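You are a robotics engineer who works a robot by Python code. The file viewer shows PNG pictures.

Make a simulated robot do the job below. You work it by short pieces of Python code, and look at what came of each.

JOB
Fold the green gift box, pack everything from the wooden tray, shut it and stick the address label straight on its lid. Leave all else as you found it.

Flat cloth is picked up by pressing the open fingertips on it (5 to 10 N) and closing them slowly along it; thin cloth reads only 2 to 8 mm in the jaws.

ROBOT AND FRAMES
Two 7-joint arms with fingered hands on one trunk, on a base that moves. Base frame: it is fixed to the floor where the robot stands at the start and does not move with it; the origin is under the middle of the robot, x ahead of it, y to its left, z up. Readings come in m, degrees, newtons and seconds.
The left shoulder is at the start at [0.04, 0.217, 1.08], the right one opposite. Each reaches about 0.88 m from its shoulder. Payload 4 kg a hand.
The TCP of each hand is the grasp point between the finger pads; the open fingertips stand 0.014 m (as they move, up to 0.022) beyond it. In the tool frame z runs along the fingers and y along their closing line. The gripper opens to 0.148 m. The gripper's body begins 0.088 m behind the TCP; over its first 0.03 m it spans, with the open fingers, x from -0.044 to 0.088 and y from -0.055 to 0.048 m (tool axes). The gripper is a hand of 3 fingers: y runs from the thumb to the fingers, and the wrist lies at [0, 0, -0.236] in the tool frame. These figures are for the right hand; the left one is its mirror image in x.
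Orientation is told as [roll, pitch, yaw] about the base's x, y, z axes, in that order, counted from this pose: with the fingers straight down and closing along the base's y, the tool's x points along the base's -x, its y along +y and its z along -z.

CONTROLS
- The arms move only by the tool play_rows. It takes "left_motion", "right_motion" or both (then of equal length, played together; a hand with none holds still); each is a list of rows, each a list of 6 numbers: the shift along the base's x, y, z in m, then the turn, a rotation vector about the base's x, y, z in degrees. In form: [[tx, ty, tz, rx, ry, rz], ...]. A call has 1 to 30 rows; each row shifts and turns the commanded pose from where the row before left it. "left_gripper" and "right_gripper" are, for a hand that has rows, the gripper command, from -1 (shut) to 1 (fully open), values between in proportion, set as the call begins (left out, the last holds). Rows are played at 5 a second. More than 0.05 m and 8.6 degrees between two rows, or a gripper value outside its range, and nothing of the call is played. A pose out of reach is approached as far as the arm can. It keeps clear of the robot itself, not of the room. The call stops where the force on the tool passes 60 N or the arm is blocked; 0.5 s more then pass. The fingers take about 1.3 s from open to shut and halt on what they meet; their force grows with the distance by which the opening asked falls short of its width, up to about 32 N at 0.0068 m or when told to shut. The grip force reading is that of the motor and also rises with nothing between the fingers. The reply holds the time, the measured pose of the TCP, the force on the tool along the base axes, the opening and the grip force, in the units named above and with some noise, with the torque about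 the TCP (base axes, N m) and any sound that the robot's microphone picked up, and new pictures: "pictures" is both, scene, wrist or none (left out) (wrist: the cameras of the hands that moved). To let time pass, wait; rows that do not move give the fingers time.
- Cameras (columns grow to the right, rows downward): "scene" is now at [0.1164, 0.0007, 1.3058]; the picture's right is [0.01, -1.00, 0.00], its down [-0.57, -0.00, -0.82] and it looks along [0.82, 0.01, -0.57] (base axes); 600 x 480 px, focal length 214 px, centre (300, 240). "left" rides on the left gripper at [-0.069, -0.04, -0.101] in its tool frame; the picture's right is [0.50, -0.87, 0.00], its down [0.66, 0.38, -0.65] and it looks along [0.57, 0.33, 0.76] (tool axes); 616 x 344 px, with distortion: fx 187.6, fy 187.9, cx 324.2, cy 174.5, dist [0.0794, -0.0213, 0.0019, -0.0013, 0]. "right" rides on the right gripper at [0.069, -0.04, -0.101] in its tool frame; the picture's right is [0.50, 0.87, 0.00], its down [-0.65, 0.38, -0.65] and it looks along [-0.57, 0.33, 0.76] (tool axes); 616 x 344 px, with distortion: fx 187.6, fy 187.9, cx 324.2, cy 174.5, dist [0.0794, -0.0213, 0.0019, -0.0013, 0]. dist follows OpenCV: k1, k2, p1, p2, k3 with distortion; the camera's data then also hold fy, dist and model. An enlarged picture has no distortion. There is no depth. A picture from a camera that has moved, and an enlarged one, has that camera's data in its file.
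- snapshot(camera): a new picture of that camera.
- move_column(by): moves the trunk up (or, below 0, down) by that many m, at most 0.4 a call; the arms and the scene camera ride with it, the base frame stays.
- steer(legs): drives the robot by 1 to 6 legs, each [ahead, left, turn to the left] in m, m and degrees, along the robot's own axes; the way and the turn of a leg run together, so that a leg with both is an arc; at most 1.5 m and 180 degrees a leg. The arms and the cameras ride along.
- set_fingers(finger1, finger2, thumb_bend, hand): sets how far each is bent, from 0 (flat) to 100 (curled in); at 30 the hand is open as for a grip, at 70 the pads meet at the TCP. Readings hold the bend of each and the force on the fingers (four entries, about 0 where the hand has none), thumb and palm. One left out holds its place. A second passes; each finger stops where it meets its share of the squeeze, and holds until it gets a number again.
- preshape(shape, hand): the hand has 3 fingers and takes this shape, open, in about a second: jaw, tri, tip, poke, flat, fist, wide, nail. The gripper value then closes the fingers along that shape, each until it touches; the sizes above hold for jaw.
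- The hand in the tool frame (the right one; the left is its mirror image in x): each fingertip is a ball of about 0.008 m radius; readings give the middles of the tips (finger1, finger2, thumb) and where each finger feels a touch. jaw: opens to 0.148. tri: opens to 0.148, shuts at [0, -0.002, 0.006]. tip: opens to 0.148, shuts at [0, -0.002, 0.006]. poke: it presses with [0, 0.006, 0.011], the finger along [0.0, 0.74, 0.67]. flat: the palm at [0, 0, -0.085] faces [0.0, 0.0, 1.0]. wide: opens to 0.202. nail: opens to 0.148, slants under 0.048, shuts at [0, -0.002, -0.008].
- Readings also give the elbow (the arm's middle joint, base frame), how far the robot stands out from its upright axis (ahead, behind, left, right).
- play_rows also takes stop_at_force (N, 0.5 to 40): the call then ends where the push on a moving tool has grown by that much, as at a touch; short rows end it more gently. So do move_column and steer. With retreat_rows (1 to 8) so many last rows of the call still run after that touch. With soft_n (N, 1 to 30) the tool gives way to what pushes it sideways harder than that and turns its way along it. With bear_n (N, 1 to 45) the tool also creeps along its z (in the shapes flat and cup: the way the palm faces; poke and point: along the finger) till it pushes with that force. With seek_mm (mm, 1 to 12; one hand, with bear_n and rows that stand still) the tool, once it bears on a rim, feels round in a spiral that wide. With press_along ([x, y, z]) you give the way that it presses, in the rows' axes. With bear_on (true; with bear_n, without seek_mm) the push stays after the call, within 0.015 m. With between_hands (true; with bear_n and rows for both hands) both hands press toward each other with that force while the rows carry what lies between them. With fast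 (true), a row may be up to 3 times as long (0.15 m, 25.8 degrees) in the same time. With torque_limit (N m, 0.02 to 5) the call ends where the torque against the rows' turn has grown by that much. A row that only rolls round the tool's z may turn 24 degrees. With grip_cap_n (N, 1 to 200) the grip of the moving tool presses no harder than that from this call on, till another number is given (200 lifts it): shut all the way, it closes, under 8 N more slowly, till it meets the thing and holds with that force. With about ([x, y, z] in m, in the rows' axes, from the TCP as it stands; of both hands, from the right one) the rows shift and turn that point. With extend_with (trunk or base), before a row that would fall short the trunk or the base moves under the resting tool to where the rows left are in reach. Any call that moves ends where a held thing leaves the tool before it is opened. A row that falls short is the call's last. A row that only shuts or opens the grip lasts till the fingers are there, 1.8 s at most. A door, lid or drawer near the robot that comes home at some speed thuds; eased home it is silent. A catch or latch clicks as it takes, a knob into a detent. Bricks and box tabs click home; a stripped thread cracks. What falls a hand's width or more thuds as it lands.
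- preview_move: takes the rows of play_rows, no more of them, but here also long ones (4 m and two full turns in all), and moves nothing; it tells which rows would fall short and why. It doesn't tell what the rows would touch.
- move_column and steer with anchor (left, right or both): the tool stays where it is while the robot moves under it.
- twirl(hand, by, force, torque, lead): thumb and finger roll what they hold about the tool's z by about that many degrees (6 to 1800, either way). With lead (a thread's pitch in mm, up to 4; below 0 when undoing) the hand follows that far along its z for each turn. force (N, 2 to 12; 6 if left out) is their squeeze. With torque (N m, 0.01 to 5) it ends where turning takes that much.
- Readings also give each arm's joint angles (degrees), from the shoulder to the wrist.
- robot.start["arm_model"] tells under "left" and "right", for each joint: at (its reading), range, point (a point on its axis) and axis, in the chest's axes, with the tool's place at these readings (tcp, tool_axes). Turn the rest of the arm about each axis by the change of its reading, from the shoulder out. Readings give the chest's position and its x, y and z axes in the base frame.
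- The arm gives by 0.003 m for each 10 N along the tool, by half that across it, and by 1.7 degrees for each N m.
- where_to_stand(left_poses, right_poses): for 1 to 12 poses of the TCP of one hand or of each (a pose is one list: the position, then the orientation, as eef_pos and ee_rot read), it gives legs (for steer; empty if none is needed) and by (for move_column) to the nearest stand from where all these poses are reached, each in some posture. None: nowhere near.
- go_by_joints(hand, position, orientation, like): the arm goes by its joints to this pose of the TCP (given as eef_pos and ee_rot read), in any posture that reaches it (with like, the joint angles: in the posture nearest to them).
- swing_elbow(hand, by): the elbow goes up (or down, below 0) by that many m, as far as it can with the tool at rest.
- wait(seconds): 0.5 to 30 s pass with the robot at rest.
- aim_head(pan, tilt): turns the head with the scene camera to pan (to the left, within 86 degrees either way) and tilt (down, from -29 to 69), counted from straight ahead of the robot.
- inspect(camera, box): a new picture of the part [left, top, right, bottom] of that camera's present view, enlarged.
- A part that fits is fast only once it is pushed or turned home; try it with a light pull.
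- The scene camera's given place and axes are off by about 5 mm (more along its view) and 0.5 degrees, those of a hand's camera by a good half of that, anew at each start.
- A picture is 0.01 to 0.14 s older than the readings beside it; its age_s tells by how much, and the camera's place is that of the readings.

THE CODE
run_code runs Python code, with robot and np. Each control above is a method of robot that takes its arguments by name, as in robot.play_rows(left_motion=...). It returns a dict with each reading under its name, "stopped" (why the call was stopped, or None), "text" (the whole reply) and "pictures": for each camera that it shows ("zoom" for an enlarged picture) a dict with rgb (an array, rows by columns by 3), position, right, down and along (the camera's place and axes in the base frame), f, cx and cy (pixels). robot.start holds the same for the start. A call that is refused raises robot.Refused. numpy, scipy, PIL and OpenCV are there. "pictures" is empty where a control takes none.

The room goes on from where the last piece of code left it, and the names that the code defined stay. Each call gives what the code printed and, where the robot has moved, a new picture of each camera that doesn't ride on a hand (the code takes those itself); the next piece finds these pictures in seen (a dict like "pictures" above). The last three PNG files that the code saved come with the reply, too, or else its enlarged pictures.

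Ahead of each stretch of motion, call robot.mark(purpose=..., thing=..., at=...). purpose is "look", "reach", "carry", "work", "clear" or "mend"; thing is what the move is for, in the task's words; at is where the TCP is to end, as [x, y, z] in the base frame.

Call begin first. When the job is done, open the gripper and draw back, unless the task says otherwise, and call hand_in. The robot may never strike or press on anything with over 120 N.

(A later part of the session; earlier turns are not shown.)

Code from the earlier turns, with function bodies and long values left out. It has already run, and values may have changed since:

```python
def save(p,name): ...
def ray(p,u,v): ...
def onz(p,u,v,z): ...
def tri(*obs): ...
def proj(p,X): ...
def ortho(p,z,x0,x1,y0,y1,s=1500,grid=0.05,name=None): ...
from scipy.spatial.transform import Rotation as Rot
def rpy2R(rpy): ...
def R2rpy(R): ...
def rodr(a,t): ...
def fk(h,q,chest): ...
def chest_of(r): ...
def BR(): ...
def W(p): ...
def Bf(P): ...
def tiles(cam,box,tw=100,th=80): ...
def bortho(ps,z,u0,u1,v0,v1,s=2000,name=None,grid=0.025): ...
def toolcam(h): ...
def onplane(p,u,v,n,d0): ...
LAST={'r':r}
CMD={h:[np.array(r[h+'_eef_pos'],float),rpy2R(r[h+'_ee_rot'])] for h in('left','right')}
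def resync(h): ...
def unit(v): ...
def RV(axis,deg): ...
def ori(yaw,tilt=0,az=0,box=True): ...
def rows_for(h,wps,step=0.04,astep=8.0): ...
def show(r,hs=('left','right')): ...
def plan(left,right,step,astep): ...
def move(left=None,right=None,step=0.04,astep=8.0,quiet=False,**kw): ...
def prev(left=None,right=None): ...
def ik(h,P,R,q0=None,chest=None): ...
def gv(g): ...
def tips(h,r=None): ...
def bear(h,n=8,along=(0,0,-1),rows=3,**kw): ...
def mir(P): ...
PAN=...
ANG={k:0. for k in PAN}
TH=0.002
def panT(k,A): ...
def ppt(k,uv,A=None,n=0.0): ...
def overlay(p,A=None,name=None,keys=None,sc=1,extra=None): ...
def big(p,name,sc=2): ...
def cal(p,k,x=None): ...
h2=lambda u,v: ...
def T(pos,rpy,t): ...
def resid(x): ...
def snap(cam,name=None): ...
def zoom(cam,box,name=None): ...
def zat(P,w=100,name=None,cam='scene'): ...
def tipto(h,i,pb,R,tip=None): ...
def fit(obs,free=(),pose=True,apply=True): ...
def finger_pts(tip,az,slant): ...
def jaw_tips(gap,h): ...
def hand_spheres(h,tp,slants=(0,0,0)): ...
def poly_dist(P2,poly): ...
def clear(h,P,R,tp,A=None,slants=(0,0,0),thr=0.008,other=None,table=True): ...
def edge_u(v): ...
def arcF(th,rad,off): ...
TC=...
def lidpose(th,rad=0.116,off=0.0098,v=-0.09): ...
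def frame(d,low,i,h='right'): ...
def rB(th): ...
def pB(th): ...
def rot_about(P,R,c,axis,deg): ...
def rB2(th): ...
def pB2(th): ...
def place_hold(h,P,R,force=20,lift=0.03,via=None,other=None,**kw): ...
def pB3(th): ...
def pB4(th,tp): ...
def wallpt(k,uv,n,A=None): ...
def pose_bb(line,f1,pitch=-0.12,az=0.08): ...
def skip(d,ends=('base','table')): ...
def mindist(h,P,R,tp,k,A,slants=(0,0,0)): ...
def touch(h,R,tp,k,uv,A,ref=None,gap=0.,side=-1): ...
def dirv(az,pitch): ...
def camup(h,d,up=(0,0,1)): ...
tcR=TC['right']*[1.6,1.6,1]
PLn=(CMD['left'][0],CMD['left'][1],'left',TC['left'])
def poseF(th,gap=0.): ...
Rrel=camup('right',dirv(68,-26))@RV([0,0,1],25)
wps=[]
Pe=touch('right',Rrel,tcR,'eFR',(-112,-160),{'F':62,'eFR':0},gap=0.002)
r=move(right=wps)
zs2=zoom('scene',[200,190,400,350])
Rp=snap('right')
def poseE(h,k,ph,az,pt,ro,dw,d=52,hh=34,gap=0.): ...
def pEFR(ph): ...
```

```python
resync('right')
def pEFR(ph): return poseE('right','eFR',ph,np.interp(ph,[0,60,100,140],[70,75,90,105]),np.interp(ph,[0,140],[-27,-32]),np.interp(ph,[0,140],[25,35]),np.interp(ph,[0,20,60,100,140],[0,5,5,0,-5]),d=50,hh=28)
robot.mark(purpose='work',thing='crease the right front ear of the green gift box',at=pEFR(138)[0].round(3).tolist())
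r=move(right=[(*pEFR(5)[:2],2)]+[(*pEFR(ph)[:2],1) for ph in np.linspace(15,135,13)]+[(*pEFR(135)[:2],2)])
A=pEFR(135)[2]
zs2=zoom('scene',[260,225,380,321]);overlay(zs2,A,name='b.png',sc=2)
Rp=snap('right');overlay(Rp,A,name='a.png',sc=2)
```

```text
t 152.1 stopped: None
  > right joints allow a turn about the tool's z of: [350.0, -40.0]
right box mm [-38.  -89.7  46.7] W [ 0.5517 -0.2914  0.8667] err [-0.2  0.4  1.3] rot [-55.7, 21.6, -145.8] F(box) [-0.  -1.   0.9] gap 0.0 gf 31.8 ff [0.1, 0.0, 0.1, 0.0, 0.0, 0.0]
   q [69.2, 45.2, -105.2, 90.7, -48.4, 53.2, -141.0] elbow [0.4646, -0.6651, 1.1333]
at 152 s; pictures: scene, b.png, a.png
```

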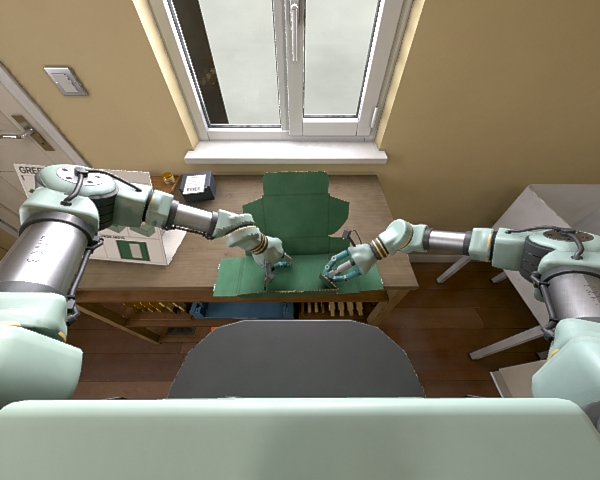

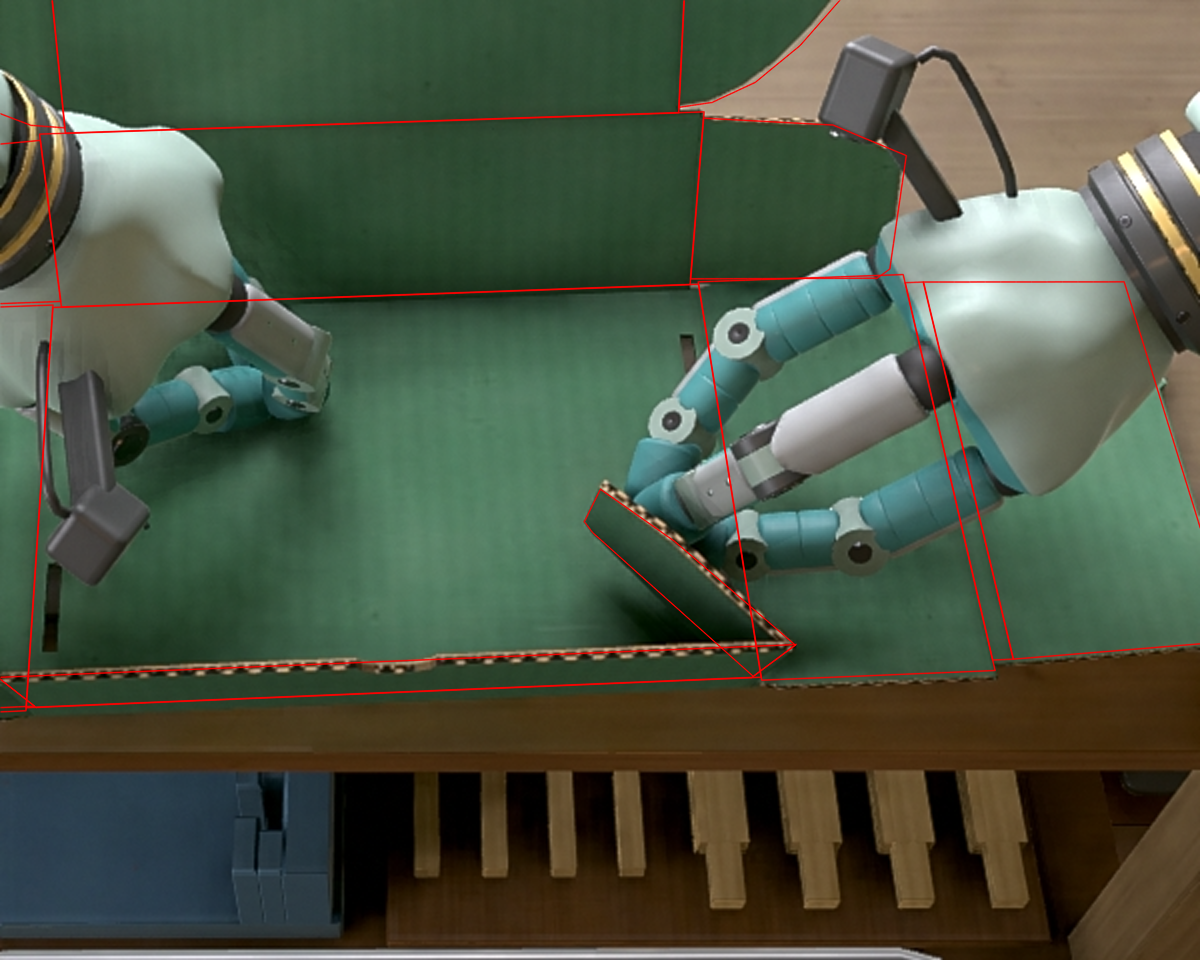

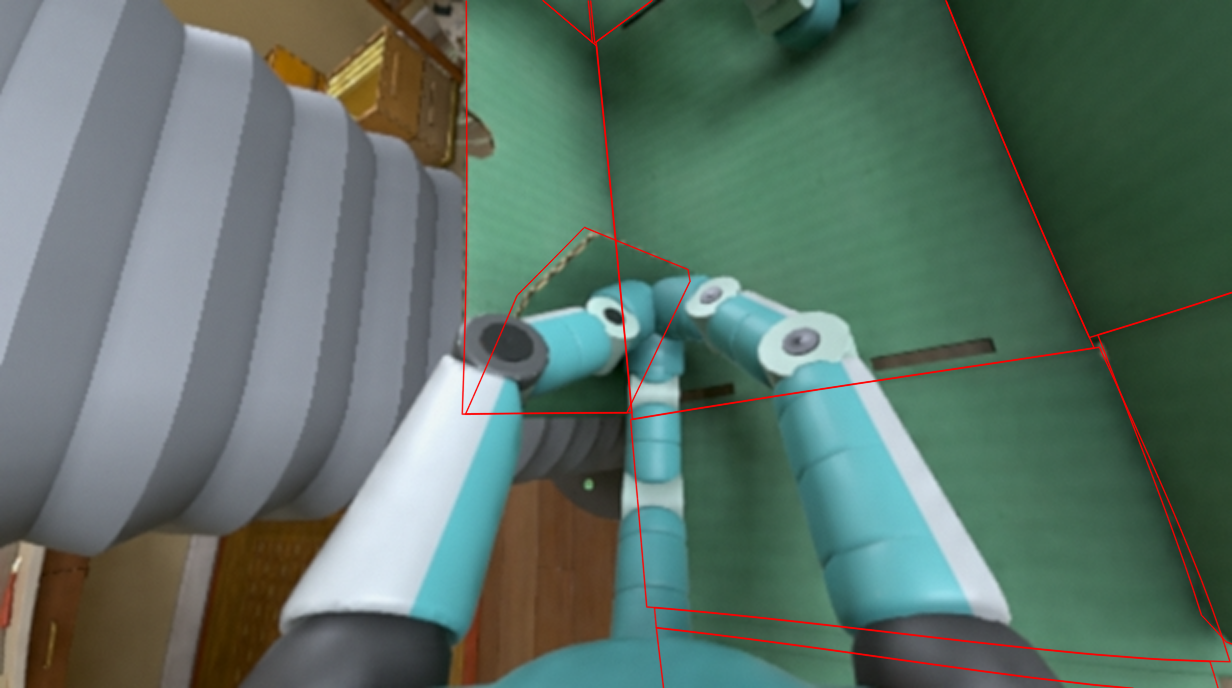

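```python
def pEBR(ph): return poseE('right','eBR',ph,np.interp(ph,[0,60,100,140],[92,92,85,72]),np.interp(ph,[0,140],[-20,-30]),np.interp(ph,[0,140],[45,40]),np.interp(ph,[0,20,60,100,140],[0,5,5,0,-4]),d=np.interp(ph,[0,40],[56,50]),hh=28)
for ph in(2,30,60,90,115,130,140):
    P,R,A=pEBR(ph);print(ph,(Bf(P)*1000).round(0),clear('right',P,R,tcR,{**A,'eFR':76},thr=0.008,other=PLn))
P1,R1,_=pEBR(2);P1=P1+BR()@[0.005,0,0]
way=[(pEFR(100)[0]+BR()@[0,-0.004,0],pEFR(120)[1],3),(W([-0.02,-0.175,0.042]),camup('right',dirv(95,-27))@RV([0,0,1],40),3),(W([0.05,-0.21,0.04]),R1,3),(W([0.108,-0.208,0.034]),R1,2),(P1,R1,3)]
for w in way: print(clear('right',w[0],w[1],tcR,{'eFR':76},thr=0.012))
prev(right=[w[:2] for w in way]+[pEBR(ph)[:2] for ph in(30,60,90,115,140)])
```

```text
2 [  96. -172.   26.] {'f22-eBR': 4, 'f23-eBR': 1, 'f2tip-eBR': 1, 'th2-eBR': 0, 'th3-eBR': 0, 'thtip-eBR': 1, 'f21-Ri': 7}
30 [  69. -169.   34.] {'f23-eBR': 5, 'f2tip-eBR': 2, 'th3-eBR': 3, 'thtip-eBR': 0}
60 [  46. -154.   40.] {'f2tip-eBR': 5, 'th3-eBR': 6, 'thtip-eBR': 0}
90 [  34. -130.   46.] {'f1tip-eBR': 4, 'f2tip-eBR': 6, 'th3-eBR': 7, 'thtip-eBR': 0}
115 [  35. -106.   48.] {'f13-eBR': 7, 'f1tip-eBR': 0, 'f2tip-eBR': 5, 'th3-eBR': 7, 'thtip-eBR': 1}
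130 [ 38. -94.  48.] {'f13-eBR': 7, 'f1tip-eBR': 0, 'f2tip-eBR': 7, 'thtip-eBR': 3}
140 [ 42. -87.  47.] {'f13-eBR': 6, 'f1tip-eBR': 0, 'thtip-eBR': 5}
{'f12-eFR': -1, 'f13-eFR': -8, 'f1tip-eFR': -3, 'f22-eFR': 8, 'f23-eFR': -2, 'f2tip-eFR': -8, 'th2-eFR': 0, 'th3-eFR': -9, 'thtip-eFR': -4}
{}
{}
{}
{'f22-eBR': 8, 'f23-eBR': 7, 'f2tip-eBR': 7, 'th2-eBR': 4, 'th3-eBR': 6, 'thtip-eBR': 6, 'f21-Ri': 9, 'f21-table': 9, 'f22-table': 11, 'f23-table': 12, 'f2tip-table': 9}
right hand would fall short: row 4 (row 4: joint 7 at its end (1 is at the shoulder); short by 0.016 m and 0.0 degrees; another posture of the arm reaches the last pose; with extend_with the robot looks for a place from which the rows are in reach)
right fingertips at the last pose, as now bent (base frame): [[0.639, -0.276, 0.865], [0.63, -0.275, 0.86], [0.631, -0.271, 0.869]]
at 152 s; pictures: scene
```

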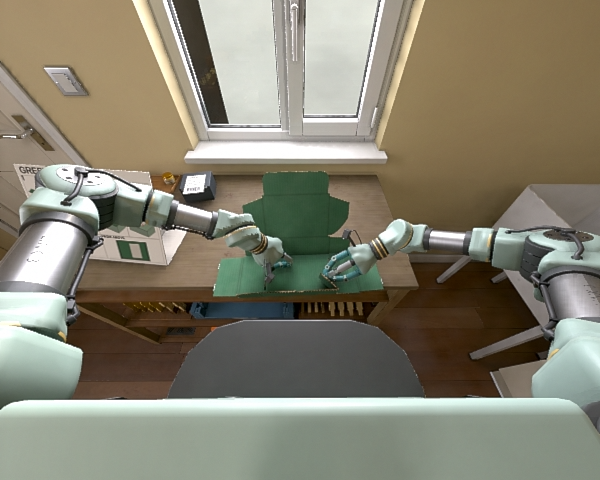

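```python
def pEBR(ph): return poseE('right','eBR',ph,np.interp(ph,[0,60,100,140],[82,86,82,72]),np.interp(ph,[0,140],[-27,-32]),np.interp(ph,[0,140],[68,55]),np.interp(ph,[0,20,60,100,140],[0,5,5,0,-4]),d=np.interp(ph,[0,40],[57,50]),hh=np.interp(ph,[0,60],[36,28]))
for ph in(2,30,60,90,115,130,140):
    P,R,A=pEBR(ph);print(ph,(Bf(P)*1000).round(0),clear('right',P,R,tcR,{**A,'eFR':76},thr=0.008,other=PLn))
P1,R1,_=pEBR(2);P1=P1+BR()@[0.005,0,0]
way=[(pEFR(100)[0]+BR()@[0,-0.004,0],pEFR(120)[1]@RV([0,0,1],8),3),(W([-0.02,-0.175,0.042]),camup('right',dirv(90,-29))@RV([0,0,1],52),3),(W([0.05,-0.208,0.04]),R1,3),(W([0.11,-0.204,0.036]),R1,2),(P1,R1,3)]
for w in way[1:]: print(clear('right',w[0],w[1],tcR,{'eFR':76},thr=0.012))
prev(right=[w[:2] for w in way]+[pEBR(ph)[:2] for ph in(30,60,90,115,140)])
```

```text
2 [ 102. -173.   33.] {'f22-eBR': 1, 'f23-eBR': 0, 'f2tip-eBR': 3, 'th2-eBR': 4, 'th3-eBR': 6}
30 [  70. -169.   39.] {'f22-eBR': 6, 'f23-eBR': 2, 'f2tip-eBR': 0, 'th3-eBR': 6, 'thtip-eBR': 4}
60 [  45. -153.   40.] {'f23-eBR': 6, 'f2tip-eBR': 1, 'th3-eBR': 5, 'thtip-eBR': 0}
90 [  33. -130.   46.] {'f1tip-eBR': 6, 'f2tip-eBR': 5, 'th3-eBR': 6, 'thtip-eBR': 0}
115 [  34. -106.   48.] {'f1tip-eBR': 2, 'f2tip-eBR': 6, 'th3-eBR': 7, 'thtip-eBR': 0}
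130 [ 39. -93.  48.] {'f21-eFR': 7, 'f13-eBR': 7, 'f1tip-eBR': 0, 'f2tip-eBR': 6, 'th3-eBR': 7, 'thtip-eBR': 1}
140 [ 43. -86.  47.] {'f21-eFR': 7, 'f13-eBR': 6, 'f1tip-eBR': 0, 'f2tip-eBR': 8, 'thtip-eBR': 3}
{}
{}
{}
{'f22-eBR': 5, 'f23-eBR': 6, 'f2tip-eBR': 9, 'th2-eBR': 10, 'th3-eBR': 12}
every row is in reach
right fingertips at the last pose, as now bent (base frame): [[0.638, -0.276, 0.863], [0.629, -0.274, 0.861], [0.633, -0.271, 0.869]]
at 152 s; pictures: scene
```

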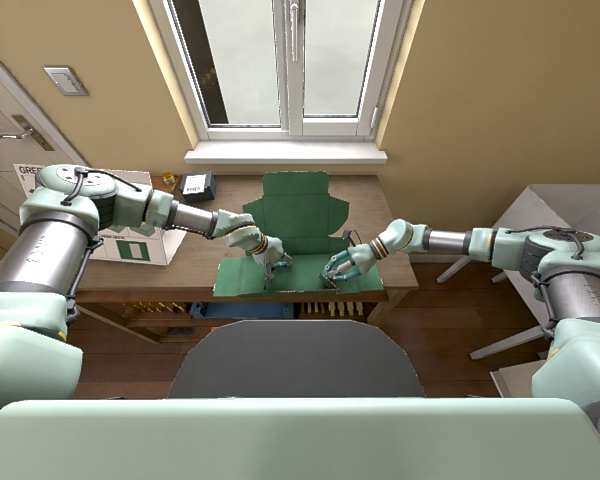

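```python
r=move(right=[(*pEFR(142)[:2],2),(*pEFR(142)[:2],8)])
robot.mark(purpose='reach',thing='right back ear of the green gift box',at=P1.round(3).tolist())
r=move(right=way)
zs1=zoom('scene',[260,215,380,311]);overlay(zs1,{'eFR':76},name='c.png',sc=2)
robot.mark(purpose='work',thing='crease the right back ear of the green gift box',at=pEBR(140)[0].round(3).tolist())
r=move(right=[(*pEBR(ph)[:2],1) for ph in np.linspace(10,140,14)]+[(*pEBR(140)[:2],3)])
A={**pEBR(140)[2],'eFR':76}
zs2=zoom('scene',[260,215,380,311]);overlay(zs2,A,name='b.png',sc=2)
Rp=snap('right');overlay(Rp,A,name='a.png',sc=2)
```

```text
t 154.2 stopped: None
  > right joints allow a turn about the tool's z of: [350.0, -40.0]
right box mm [-39.5 -83.4  46.7] W [ 0.5495 -0.2854  0.8667] err [2.  1.5 2. ] rot [-55.5, 21.1, -144.0] F(box) [ 1.  -0.5  0. ] gap 0.0 gf 32.0 ff [0.1, 0.0, 0.0, 0.1, 0.0, 0.0]
   q [69.6, 43.9, -105.7, 90.3, -49.2, 54.2, -140.8] elbow [0.4696, -0.6582, 1.1374]
t 157.5 stopped: None
  > right joints allow a turn about the tool's z of: [320.0, -60.0]
right box mm [ 107.8 -170.4   33.4] W [ 0.7066 -0.3531  0.8534] err [0.  2.8 0.4] rot [-62.7, -6.8, 175.9] F(box) [-0.1 -1.4  0.1] gap 0.0 gf 31.9 ff [0.0, 0.8, 0.0, 0.1, 0.1, 0.0]
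   q [66.4, 39.9, -101.8, 57.4, -31.9, 65.1, -122.4] elbow [0.4774, -0.6388, 1.1105]
t 161.0 stopped: None
  > right joints allow a turn about the tool's z of: [350.0, -100.0]
right box mm [ 43.1 -84.1  48.5] W [ 0.6315 -0.2757  0.8685] err [-0.1  2.   1.3] rot [-57.8, 4.3, 172.0] F(box) [-0.4  0.3 -0.1] gap 0.0 gf 31.8 ff [0.0, 0.1, 0.0, 0.0, 0.1, 0.1]
   q [72.1, 46.2, -110.7, 97.7, -33.1, 15.0, -96.9] elbow [0.4631, -0.6707, 1.1476]
at 161 s; pictures: scene, c.png, b.png, a.png
```

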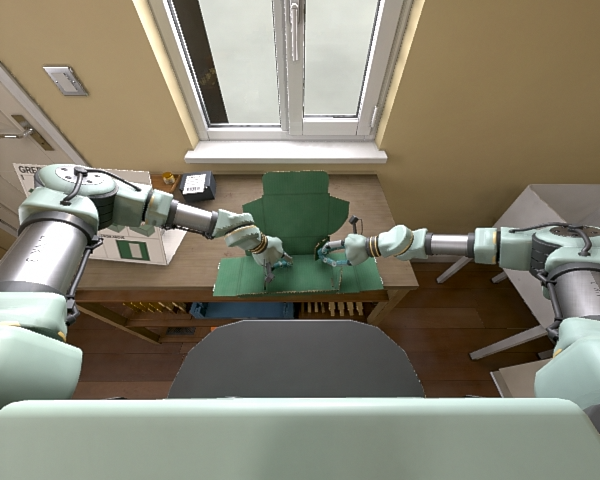

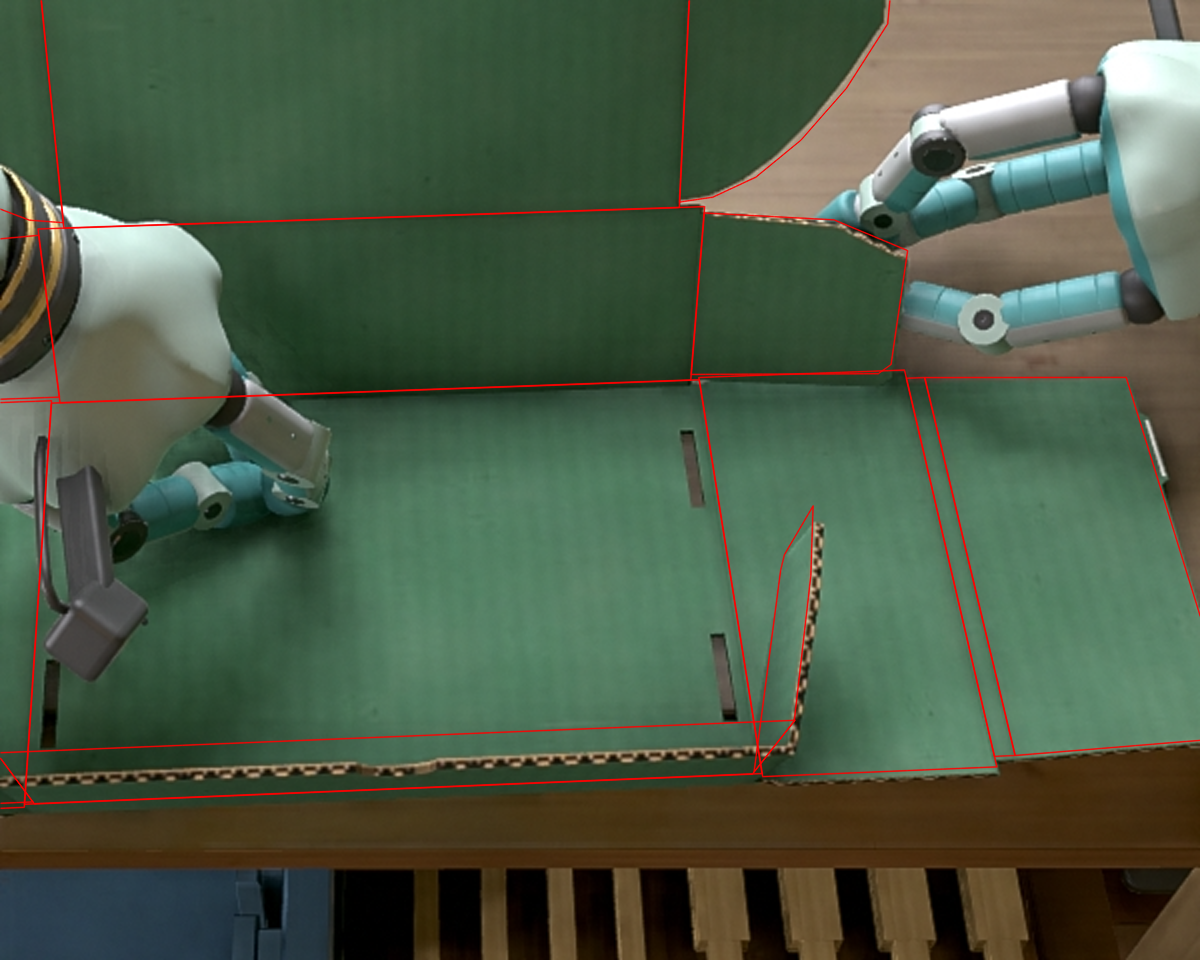

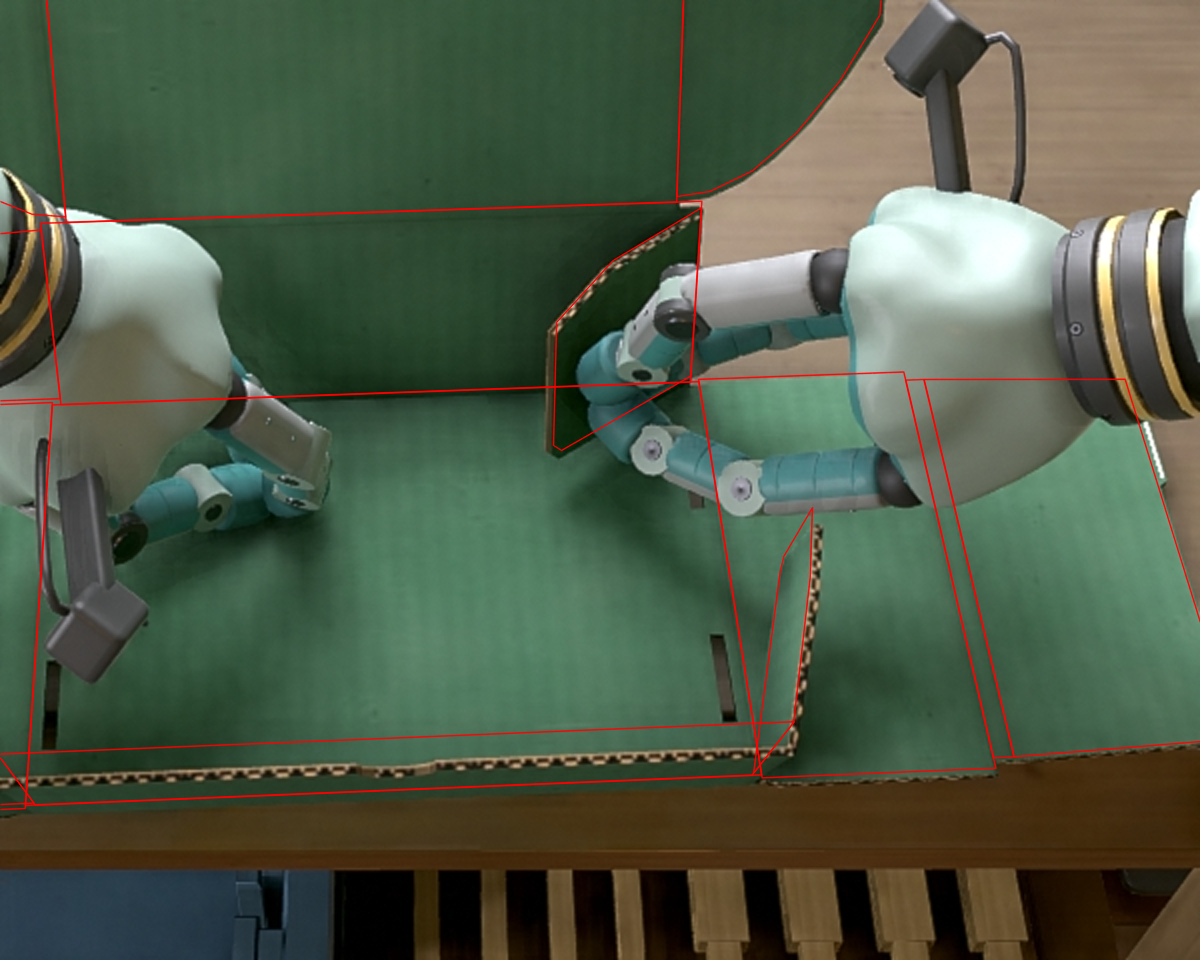

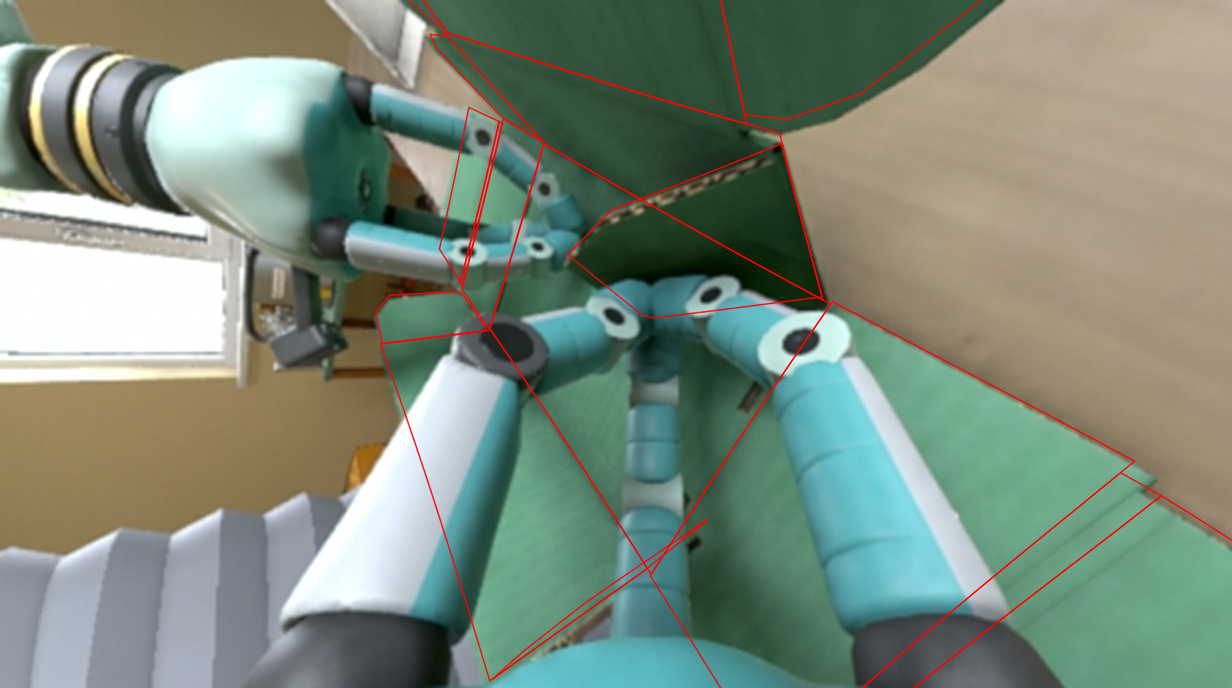

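```python
ANG.update(F=71.,B=70.5,lid=-6.,eFR=74.,eBR=75.)
def SG(h): return -1 if h=='right' else 1
def hdir(h,az,pt): return dirv(az,pt)*[1,-SG(h),1]
def thumbup(h,az,pt,ro=0.):
    d=hdir(h,az,pt);up=hdir(h,az,pt+90)
    return frame(d,up,2,h)@RV([0,0,1],ro*-SG(h))
def sideA(h,th,ps=0.):
    n='R' if h=='right' else 'L';return {n:th,n+'s':ps/2,n+'i':ps/2}
def angle_free(h,P,R,tp):
    """side wall angle at which it rests on this hand"""
    n='R' if h=='right' else 'L'
    for th in np.arange(100,-3,-1.):
        A=sideA(h,th)
        if min(mindist(h,P,R,tp,k,A) for k in(n,n+'s',n+'i'))<0: return th+1
    return None
def liftkeys(h,uh):
    s=SG(h);K=[((uh,0.176,-0.022),36,0),((uh,0.176,0.0),36,0),((uh+0.002,0.177,0.014),38,0),((uh+0.016,0.178,0.03),48,-3),((-0.03,0.17,0.05),64,-8),((-0.016,0.15,0.068),78,-10),((-0.01,0.129,0.076),84,-10)]
    out=[]
    for (u,v,z),az,pt in K:
        R=thumbup(h,az,pt);out.append((W([u,s*v,z])-R@[0,0,0.006],R))
    return out
print(edge_u(-0.176))
LK=liftkeys('right',-0.0685)
for P,R in LK:
    th=angle_free('right',P,R,tcR);print(th,clear('right',P,R,tcR,sideA('right',th or 0),thr=0.008,other=PLn))
def claw(h,tilt,gap,wf=-0.0115,zf=0.055,u=-0.008,lean=0.):
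    """two fingers on the outer wall at height zf, hand tilted from the vertical"""
    s=SG(h);tp=jaw_tips(gap,h);R=thumbup(h,90,-(90-tilt));R=RV(BR()@[0,-1,0],lean)@R
    mid=(tp[0]+tp[1])/2;return W([u,s*(0.1135-wf),zf])-R@mid,R,tp
def psi_of(h,P,R,tp,th=91):
    n='R' if h=='right' else 'L'
    for ps in np.arange(185,-3,-2.):
        S=hand_spheres(h,tp);idx=[i for i,x in enumerate(S) if x[0].startswith('th')]
        C=Bf(np.array([S[i][1] for i in idx])@R.T+P);rad=np.array([S[i][2] for i in idx]);Rk,t=panT(n+'i',{**ANG,**sideA(h,th,ps)});Q=(C-t)@Rk
        if (np.hypot(poly_dist(Q[:,:2],PAN[n+'i'][3]),np.maximum(np.abs(Q[:,2]-TH/2)-TH/2,0))-rad).min()<0: return ps+2,round(abs(Q[-1,1])*1000-193)
    return None,None
CK=[(80,0.086,0.054,0),(65,0.086,0.054,0),(50,0.086,0.054,3),(35,0.086,0.054,6),(20,0.086,0.054,8),(10,0.075,0.052,9),(4,0.058,0.046,9),(0,0.042,0.038,9),(0,0.026,0.033,9),(0,0.011,0.032,9)]
for tilt,gap,zf,ln in CK:
    P,R,tp=claw('right',tilt,gap,zf=zf,lean=ln);ps,s_=psi_of('right',P,R,tp)
    A={**sideA('right',90,ps or 0),'eFR':92,'eBR':92,'F':71 if tilt>10 else 85,'B':71 if tilt>10 else 86}
    print(tilt,gap,ps,s_,clear('right',P,R,tp,A,thr=0.01,other=PLn))
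way=[(pEBR(100)[0]+BR()@[0,-0.004,0],pEBR(120)[1],3),(W([0.015,-0.18,0.05]),thumbup('right',70,-28),3),(W([-0.095,-0.215,0.045]),thumbup('right',45,-8),5),(W([-0.105,-0.2,-0.022]),LK[0][1],4),(*LK[0],3)]
for w in way[1:]: print(clear('right',w[0],w[1],tcR,thr=0.012))
prev(right=[w[:2] for w in way]+LK[1:]+[claw('right',t,g,zf=z,lean=l)[:2] for t,g,z,l in CK])
```

```text
-0.05527637632320886
None {'th3-R': 4, 'thtip-R': 4, 'th3-Rs': 6, 'thtip-Rs': 7, 'f13-table': 5, 'f1tip-table': -1, 'thtip-table': 5}
17.0 {'th3-R': 2, 'thtip-R': 1, 'th3-Rs': 4, 'thtip-Rs': 6, 'f13-table': 5, 'f1tip-table': -1, 'thtip-table': 8}
28.0 {'th3-R': 3, 'thtip-R': 1, 'th3-Rs': 3, 'thtip-Rs': 3, 'th3-Ri': 6, 'thtip-Ri': 7, 'f13-table': 6, 'f1tip-table': 3}
39.0 {'th3-R': 5, 'thtip-R': 1, 'th3-Rs': 4, 'thtip-Rs': 1, 'th1-Ri': 7, 'th2-Ri': 6, 'th3-Ri': 4, 'thtip-Ri': 3, 'f11-table': 8}
54.0 {'f2tip-R': 7, 'thtip-R': 3, 'th3-Rs': 6, 'thtip-Rs': 1, 'th3-Ri': 6, 'thtip-Ri': 1}
72.0 {'f1tip-R': 7, 'f2tip-R': 4, 'thtip-R': 4, 'f1tip-Rs': 7, 'f2tip-Rs': 4, 'th3-Rs': 8, 'thtip-Rs': 1, 'f2tip-Ri': 7, 'th3-Ri': 6, 'thtip-Ri': 0}
88.0 {'f23-eFR': 1, 'f2tip-eFR': 0, 'f1tip-R': 3, 'f2tip-R': 2, 'thtip-R': 6, 'f1tip-Rs': 4, 'f2tip-Rs': 2, 'thtip-Rs': 2, 'f1tip-Ri': 7, 'f2tip-Ri': 6, 'thtip-Ri': 1}
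80 0.086 13.0 47 {'f2tip-eFR': 5, 'f1tip-eBR': 6, 'f13-R': 8, 'f1tip-R': 1, 'f23-R': 8, 'f2tip-R': 1, 'th3-Ri': 6, 'thtip-Ri': -1}
65 0.086 37.0 44 {'f2tip-eFR': 5, 'f1tip-eBR': 6, 'f13-R': 7, 'f1tip-R': 1, 'f23-R': 7, 'f2tip-R': 1, 'th3-Ri': 7, 'thtip-Ri': 0}
50 0.086 59.0 45 {'f2tip-eFR': 5, 'f1tip-eBR': 6, 'f13-R': 6, 'f1tip-R': 1, 'f23-R': 6, 'f2tip-R': 1, 'th3-Ri': 6, 'thtip-Ri': -1}
35 0.086 81.0 48 {'f23-eFR': 9, 'f2tip-eFR': 5, 'f13-eBR': 10, 'f1tip-eBR': 6, 'f13-R': 5, 'f1tip-R': 1, 'f23-R': 5, 'f2tip-R': 1, 'f13-Rs': 10, 'th3-Ri': 6, 'thtip-Ri': -1}
20 0.086 101.0 53 {'f23-eFR': 7, 'f2tip-eFR': 5, 'f13-eBR': 8, 'f1tip-eBR': 6, 'f12-R': 8, 'f13-R': 3, 'f1tip-R': 1, 'f22-R': 8, 'f23-R': 3, 'f2tip-R': 1, 'f12-Rs': 9, 'f13-Rs': 7, 'f1tip-Rs': 10, 'th3-Ri': 7, 'thtip-Ri': 1}
10 0.075 119.0 50 {'f22-eFR': 8, 'f23-eFR': 6, 'f2tip-eFR': 5, 'f13-eBR': 7, 'f1tip-eBR': 5, 'f12-R': 5, 'f13-R': 2, 'f1tip-R': 1, 'f22-R': 4, 'f23-R': 2, 'f2tip-R': 1, 'f12-Rs': 5, 'f13-Rs': 5, 'f22-Rs': 8, 'th3-Ri': 6, 'thtip-Ri': 1}
4 0.058 141.0 44 {'f22-eFR': 6, 'f23-eFR': 5, 'f2tip-eFR': 5, 'f12-eBR': 8, 'f13-eBR': 6, 'f1tip-eBR': 6, 'f12-R': 2, 'f13-R': 1, 'f1tip-R': 1, 'f22-R': 2, 'f23-R': 1, 'f2tip-R': 1, 'f12-Rs': 4, 'f13-Rs': 7, 'f22-Rs': 8, 'th3-Ri': 5, 'thtip-Ri': 1}
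0 0.042 161.0 44 {'f22-eFR': 4, 'f23-eFR': 5, 'f2tip-eFR': 5, 'f12-eBR': 5, 'f13-eBR': 6, 'f1tip-eBR': 6, 'f12-R': 0, 'f13-R': 1, 'f1tip-R': 1, 'f22-R': 0, 'f23-R': 1, 'f2tip-R': 1, 'f12-Rs': 5, 'f22-Rs': 9, 'th2-Ri': 7, 'th3-Ri': 3, 'thtip-Ri': 1}
0 0.026 179.0 42 {'f22-eFR': 5, 'f23-eFR': 5, 'f2tip-eFR': 5, 'th2-eFR': 5, 'th3-eFR': 6, 'thtip-eFR': 6, 'f12-eBR': 6, 'f13-eBR': 6, 'f1tip-eBR': 6, 'f12-R': 0, 'f13-R': 1, 'f1tip-R': 1, 'f22-R': 0, 'f23-R': 1, 'f2tip-R': 1, 'f12-Rs': 8, 'f12-Ri': 9, 'f13-Ri': 10, 'f1tip-Ri': 10, 'f22-Ri': 9, 'f23-Ri': 10, 'f2tip-Ri': 10, 'th2-Ri': 2, 'th3-Ri': 2, 'thtip-Ri': 2}
0 0.011 187.0 42 {'f12-eFR': 8, 'f13-eFR': 9, 'f1tip-eFR': 9, 'f22-eFR': 5, 'f23-eFR': 6, 'f2tip-eFR': 6, 'th2-eFR': -6, 'th3-eFR': -5, 'thtip-eFR': -5, 'f12-eBR': 7, 'f13-eBR': 7, 'f1tip-eBR': 6, 'th3-eBR': 8, 'thtip-eBR': 6, 'f12-R': 0, 'f13-R': 1, 'f1tip-R': 1, 'f22-R': 0, 'f23-R': 1, 'f2tip-R': 1, 'th2-R': -1, 'th3-R': 0, 'thtip-R': 0, 'f12-Rs': 8, 'th2-Rs': 6, 'f12-Ri': 6, 'f13-Ri': 5, 'f1tip-Ri': 4, 'f22-Ri': 6, 'f23-Ri': 5, 'f2tip-Ri': 4, 'th2-Ri': -7, 'th3-Ri': -5, 'thtip-Ri': -3}
{}
{}
{}
{'th2-R': 8, 'th3-R': 4, 'thtip-R': 4, 'th2-Rs': 11, 'th3-Rs': 6, 'thtip-Rs': 7, 'th2-Ri': 11, 'th3-Ri': 9, 'f13-table': 5, 'f1tip-table': -1, 'f2tip-table': 9, 'th3-table': 11, 'thtip-table': 5}
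every row is in reach
right fingertips at the last pose, as now bent (base frame): [[0.591, -0.318, 0.855], [0.582, -0.321, 0.852], [0.585, -0.311, 0.854]]
at 161 s; pictures: scene
```

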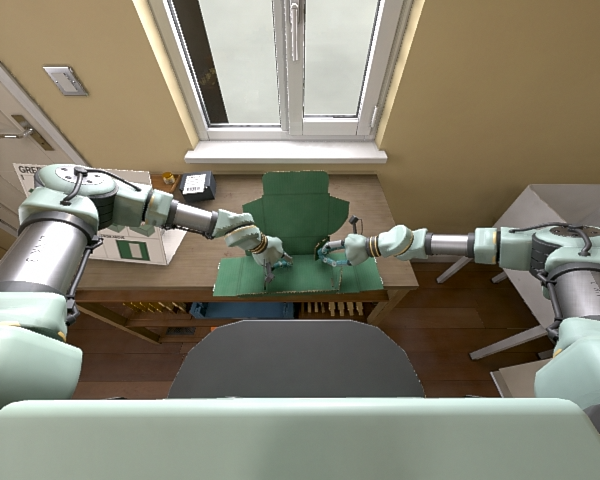

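```python
def liftkeys(h,uh,vh=0.176):
    s=SG(h);K=[((uh,vh,-0.022),34,0,25),((uh,vh,0.0),34,0,25),((uh+0.002,vh,0.014),38,0,22),((uh+0.016,vh,0.03),48,-3,14),((-0.03,0.168,0.05),64,-8,5),((-0.016,0.15,0.068),78,-10,0),((-0.01,0.129,0.076),84,-10,0)]
    out=[]
    for (u,v,z),az,pt,ro in K:
        R=thumbup(h,az,pt,ro);out.append((W([u,s*v,z])-R@[0,0,0.006],R))
    return out
LK=liftkeys('right',-0.0695)
for P,R in LK[:4]:
    th=angle_free('right',P,R,tcR);print(th,clear('right',P,R,tcR,sideA('right',th or 0),thr=0.008,other=PLn))
way=[(pEBR(100)[0]+BR()@[0,-0.004,0],pEBR(120)[1],3),(W([0.015,-0.18,0.05]),thumbup('right',70,-28,5),3),(W([-0.095,-0.215,0.045]),thumbup('right',45,-8,20),5),(W([-0.105,-0.2,-0.022]),LK[0][1],4),(*LK[0],3)]
prev(right=[w[:2] for w in way]+LK[1:]+[claw('right',t,g,zf=z,lean=l)[:2] for t,g,z,l in CK])
robot.mark(purpose='reach',thing='right side wall of the green gift box',at=LK[0][0].round(3).tolist())
resync('right')
r=move(right=way)
print(Bf(tips('right'))*1000)
Rp=snap('right');overlay(Rp,name='a.png',sc=2)
zs2=zoom('scene',[260,215,400,327]);overlay(zs2,name='b.png',sc=2)
```

```text
None {'th3-R': 5, 'thtip-R': 5, 'th3-Rs': 5, 'thtip-Rs': 7, 'th3-Ri': 8, 'f1tip-table': 2, 'thtip-table': 4}
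15.0 {'f2tip-R': 6, 'th2-R': 8, 'th3-R': 1, 'thtip-R': 0, 'th3-Rs': 2, 'thtip-Rs': 3, 'th3-Ri': 6, 'thtip-Ri': 8, 'f1tip-table': 2, 'thtip-table': 6}
27.0 {'f23-R': 7, 'f2tip-R': 5, 'th3-R': 3, 'thtip-R': 1, 'th3-Rs': 3, 'thtip-Rs': 2, 'th3-Ri': 5, 'thtip-Ri': 6, 'f13-table': 7, 'f1tip-table': 2}
39.0 {'f2tip-R': 5, 'th3-R': 5, 'thtip-R': 1, 'th3-Rs': 4, 'thtip-Rs': 1, 'th1-Ri': 5, 'th2-Ri': 7, 'th3-Ri': 4, 'thtip-Ri': 3, 'f11-table': 6}
every row is in reach
right fingertips at the last pose, as now bent (base frame): [[0.591, -0.318, 0.855], [0.582, -0.321, 0.852], [0.585, -0.311, 0.854]]
t 165.1 stopped: None
  > right joints allow a turn about the tool's z of: [360.0, -70.0]
right box mm [ -73.4 -179.6  -21.8] W [ 0.528  -0.3851  0.7982] err [ 1.1 -0.1  0.2] rot [-90.1, -25.0, 131.1] F(box) [-0.1  0.4  0.1] gap 0.0 gf 32.0 ff [0.0, 0.0, 0.1, 0.0, 0.0, 0.1]
   q [-15.8, 38.4, -30.2, 95.8, 5.1, 32.2, -152.6] elbow [0.1512, -0.6659, 0.9497]
[[ -68.3125 -179.9671  -27.6588]
 [ -71.4171 -171.3862  -24.4077]
 [ -68.32   -178.5439  -18.6081]]
at 165 s; pictures: scene, a.png, b.png
```

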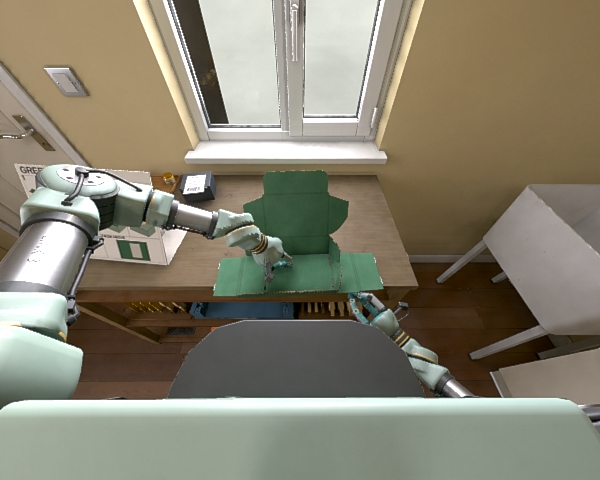

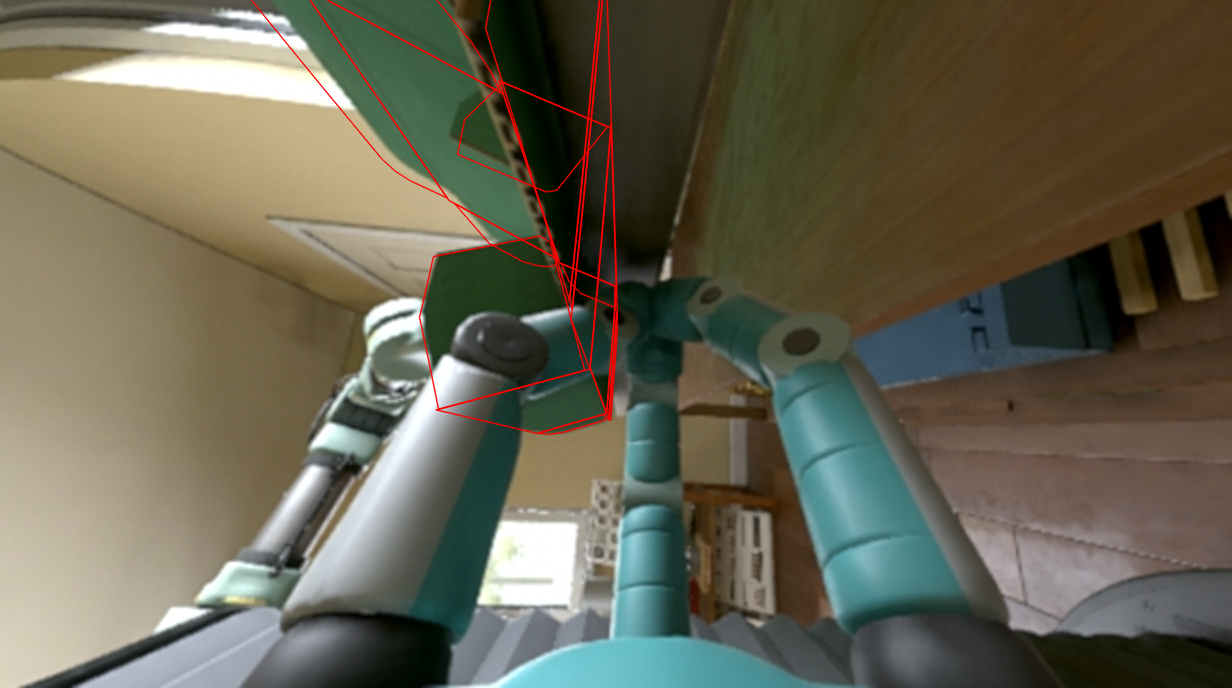

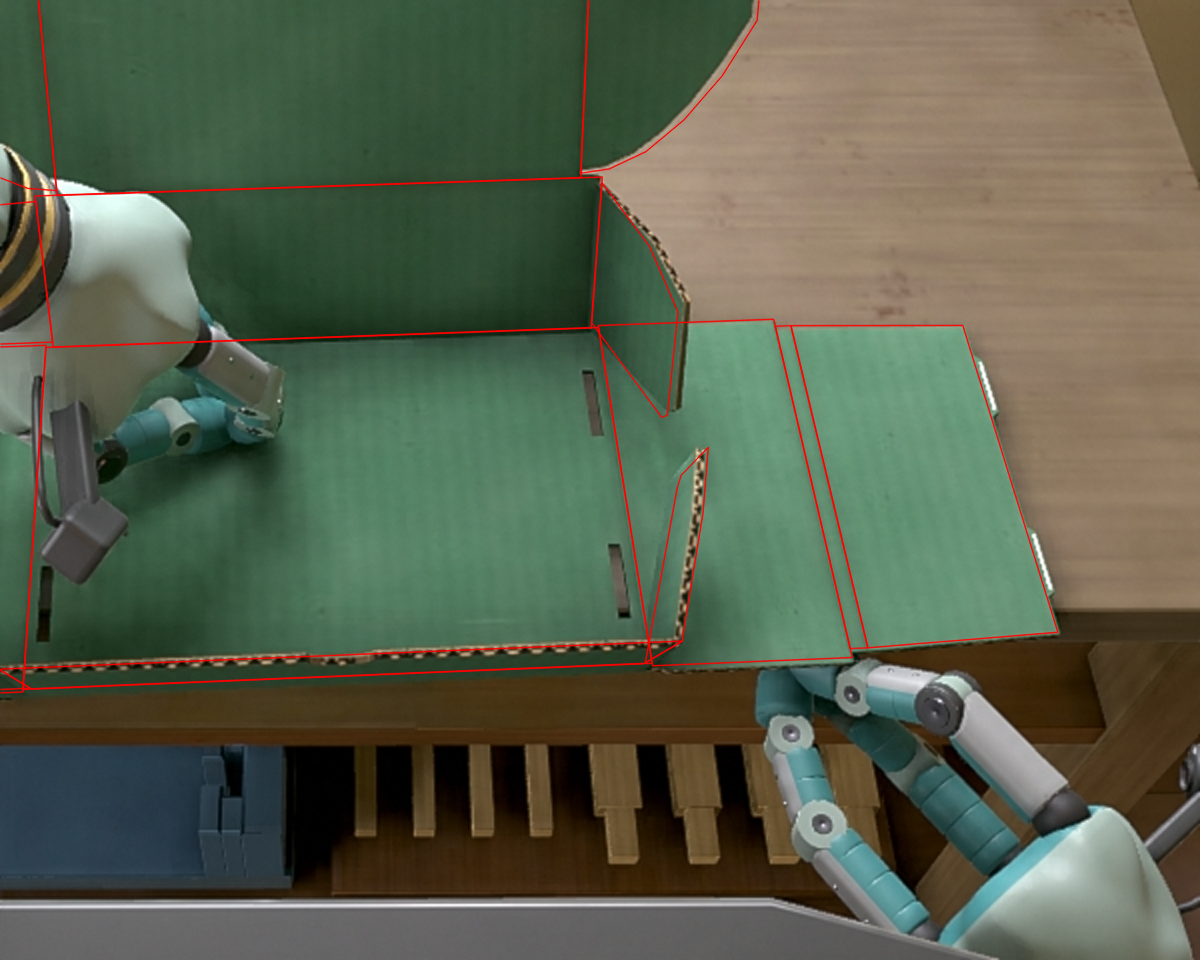

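```python
ANG.update(eBR=70.,eFR=76.,B=69.5)
robot.mark(purpose='work',thing='raise the right side wall of the green gift box',at=LK[-1][0].round(3).tolist())
r=move(right=[(*LK[1],4),(*LK[2],3),(*LK[3],4),(*LK[4],4),(*LK[5],4),(*LK[5],1)],stop_at_force=14)
show(r,['left'])
A=sideA('right',72)
Rp=snap('right');overlay(Rp,A,name='a.png',sc=2)
zs2=zoom('scene',[260,215,400,327]);overlay(zs2,A,name='b.png',sc=2)
Lp=snap('left');overlay(Lp,A,name='c.png',sc=2)
```

```text
t 170.8 stopped: None
  > right joints allow a turn about the tool's z of: [350.0, -50.0]
right box mm [ -16.3 -157.2   68.2] W [ 0.5818 -0.3557  0.8882] err [ 1.1 -1.3 -0.8] rot [-79.9, -0.1, 175.4] F(box) [-0.5 -1.1 -1.8] gap 0.0 gf 31.8 ff [0.0, 0.0, 0.0, 0.1, 0.0, 0.0]
   q [35.4, 55.7, -68.1, 88.9, -34.4, 54.2, -128.8] elbow [0.354, -0.7215, 1.0601]
t 170.8 stopped: None
  > right joints allow a turn about the tool's z of: [350.0, -50.0]
left box mm [33.3 43.9 14.6] W [ 0.6056 -0.1499  0.8346] err [ 5.   0.1 -2.9] rot [25.4, -7.7, -138.0] F(box) [ 1.2  3.4 33.8] gap 0.0 gf 31.8 ff [0.1, 0.1, 0.0, 0.1, 0.0, 0.0]
   q [86.7, 27.5, -123.6, 103.5, -122.5, 36.2, -151.8] elbow [0.4734, 0.1618, 1.2031]
at 171 s; pictures: scene, a.png, b.png, c.png
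```

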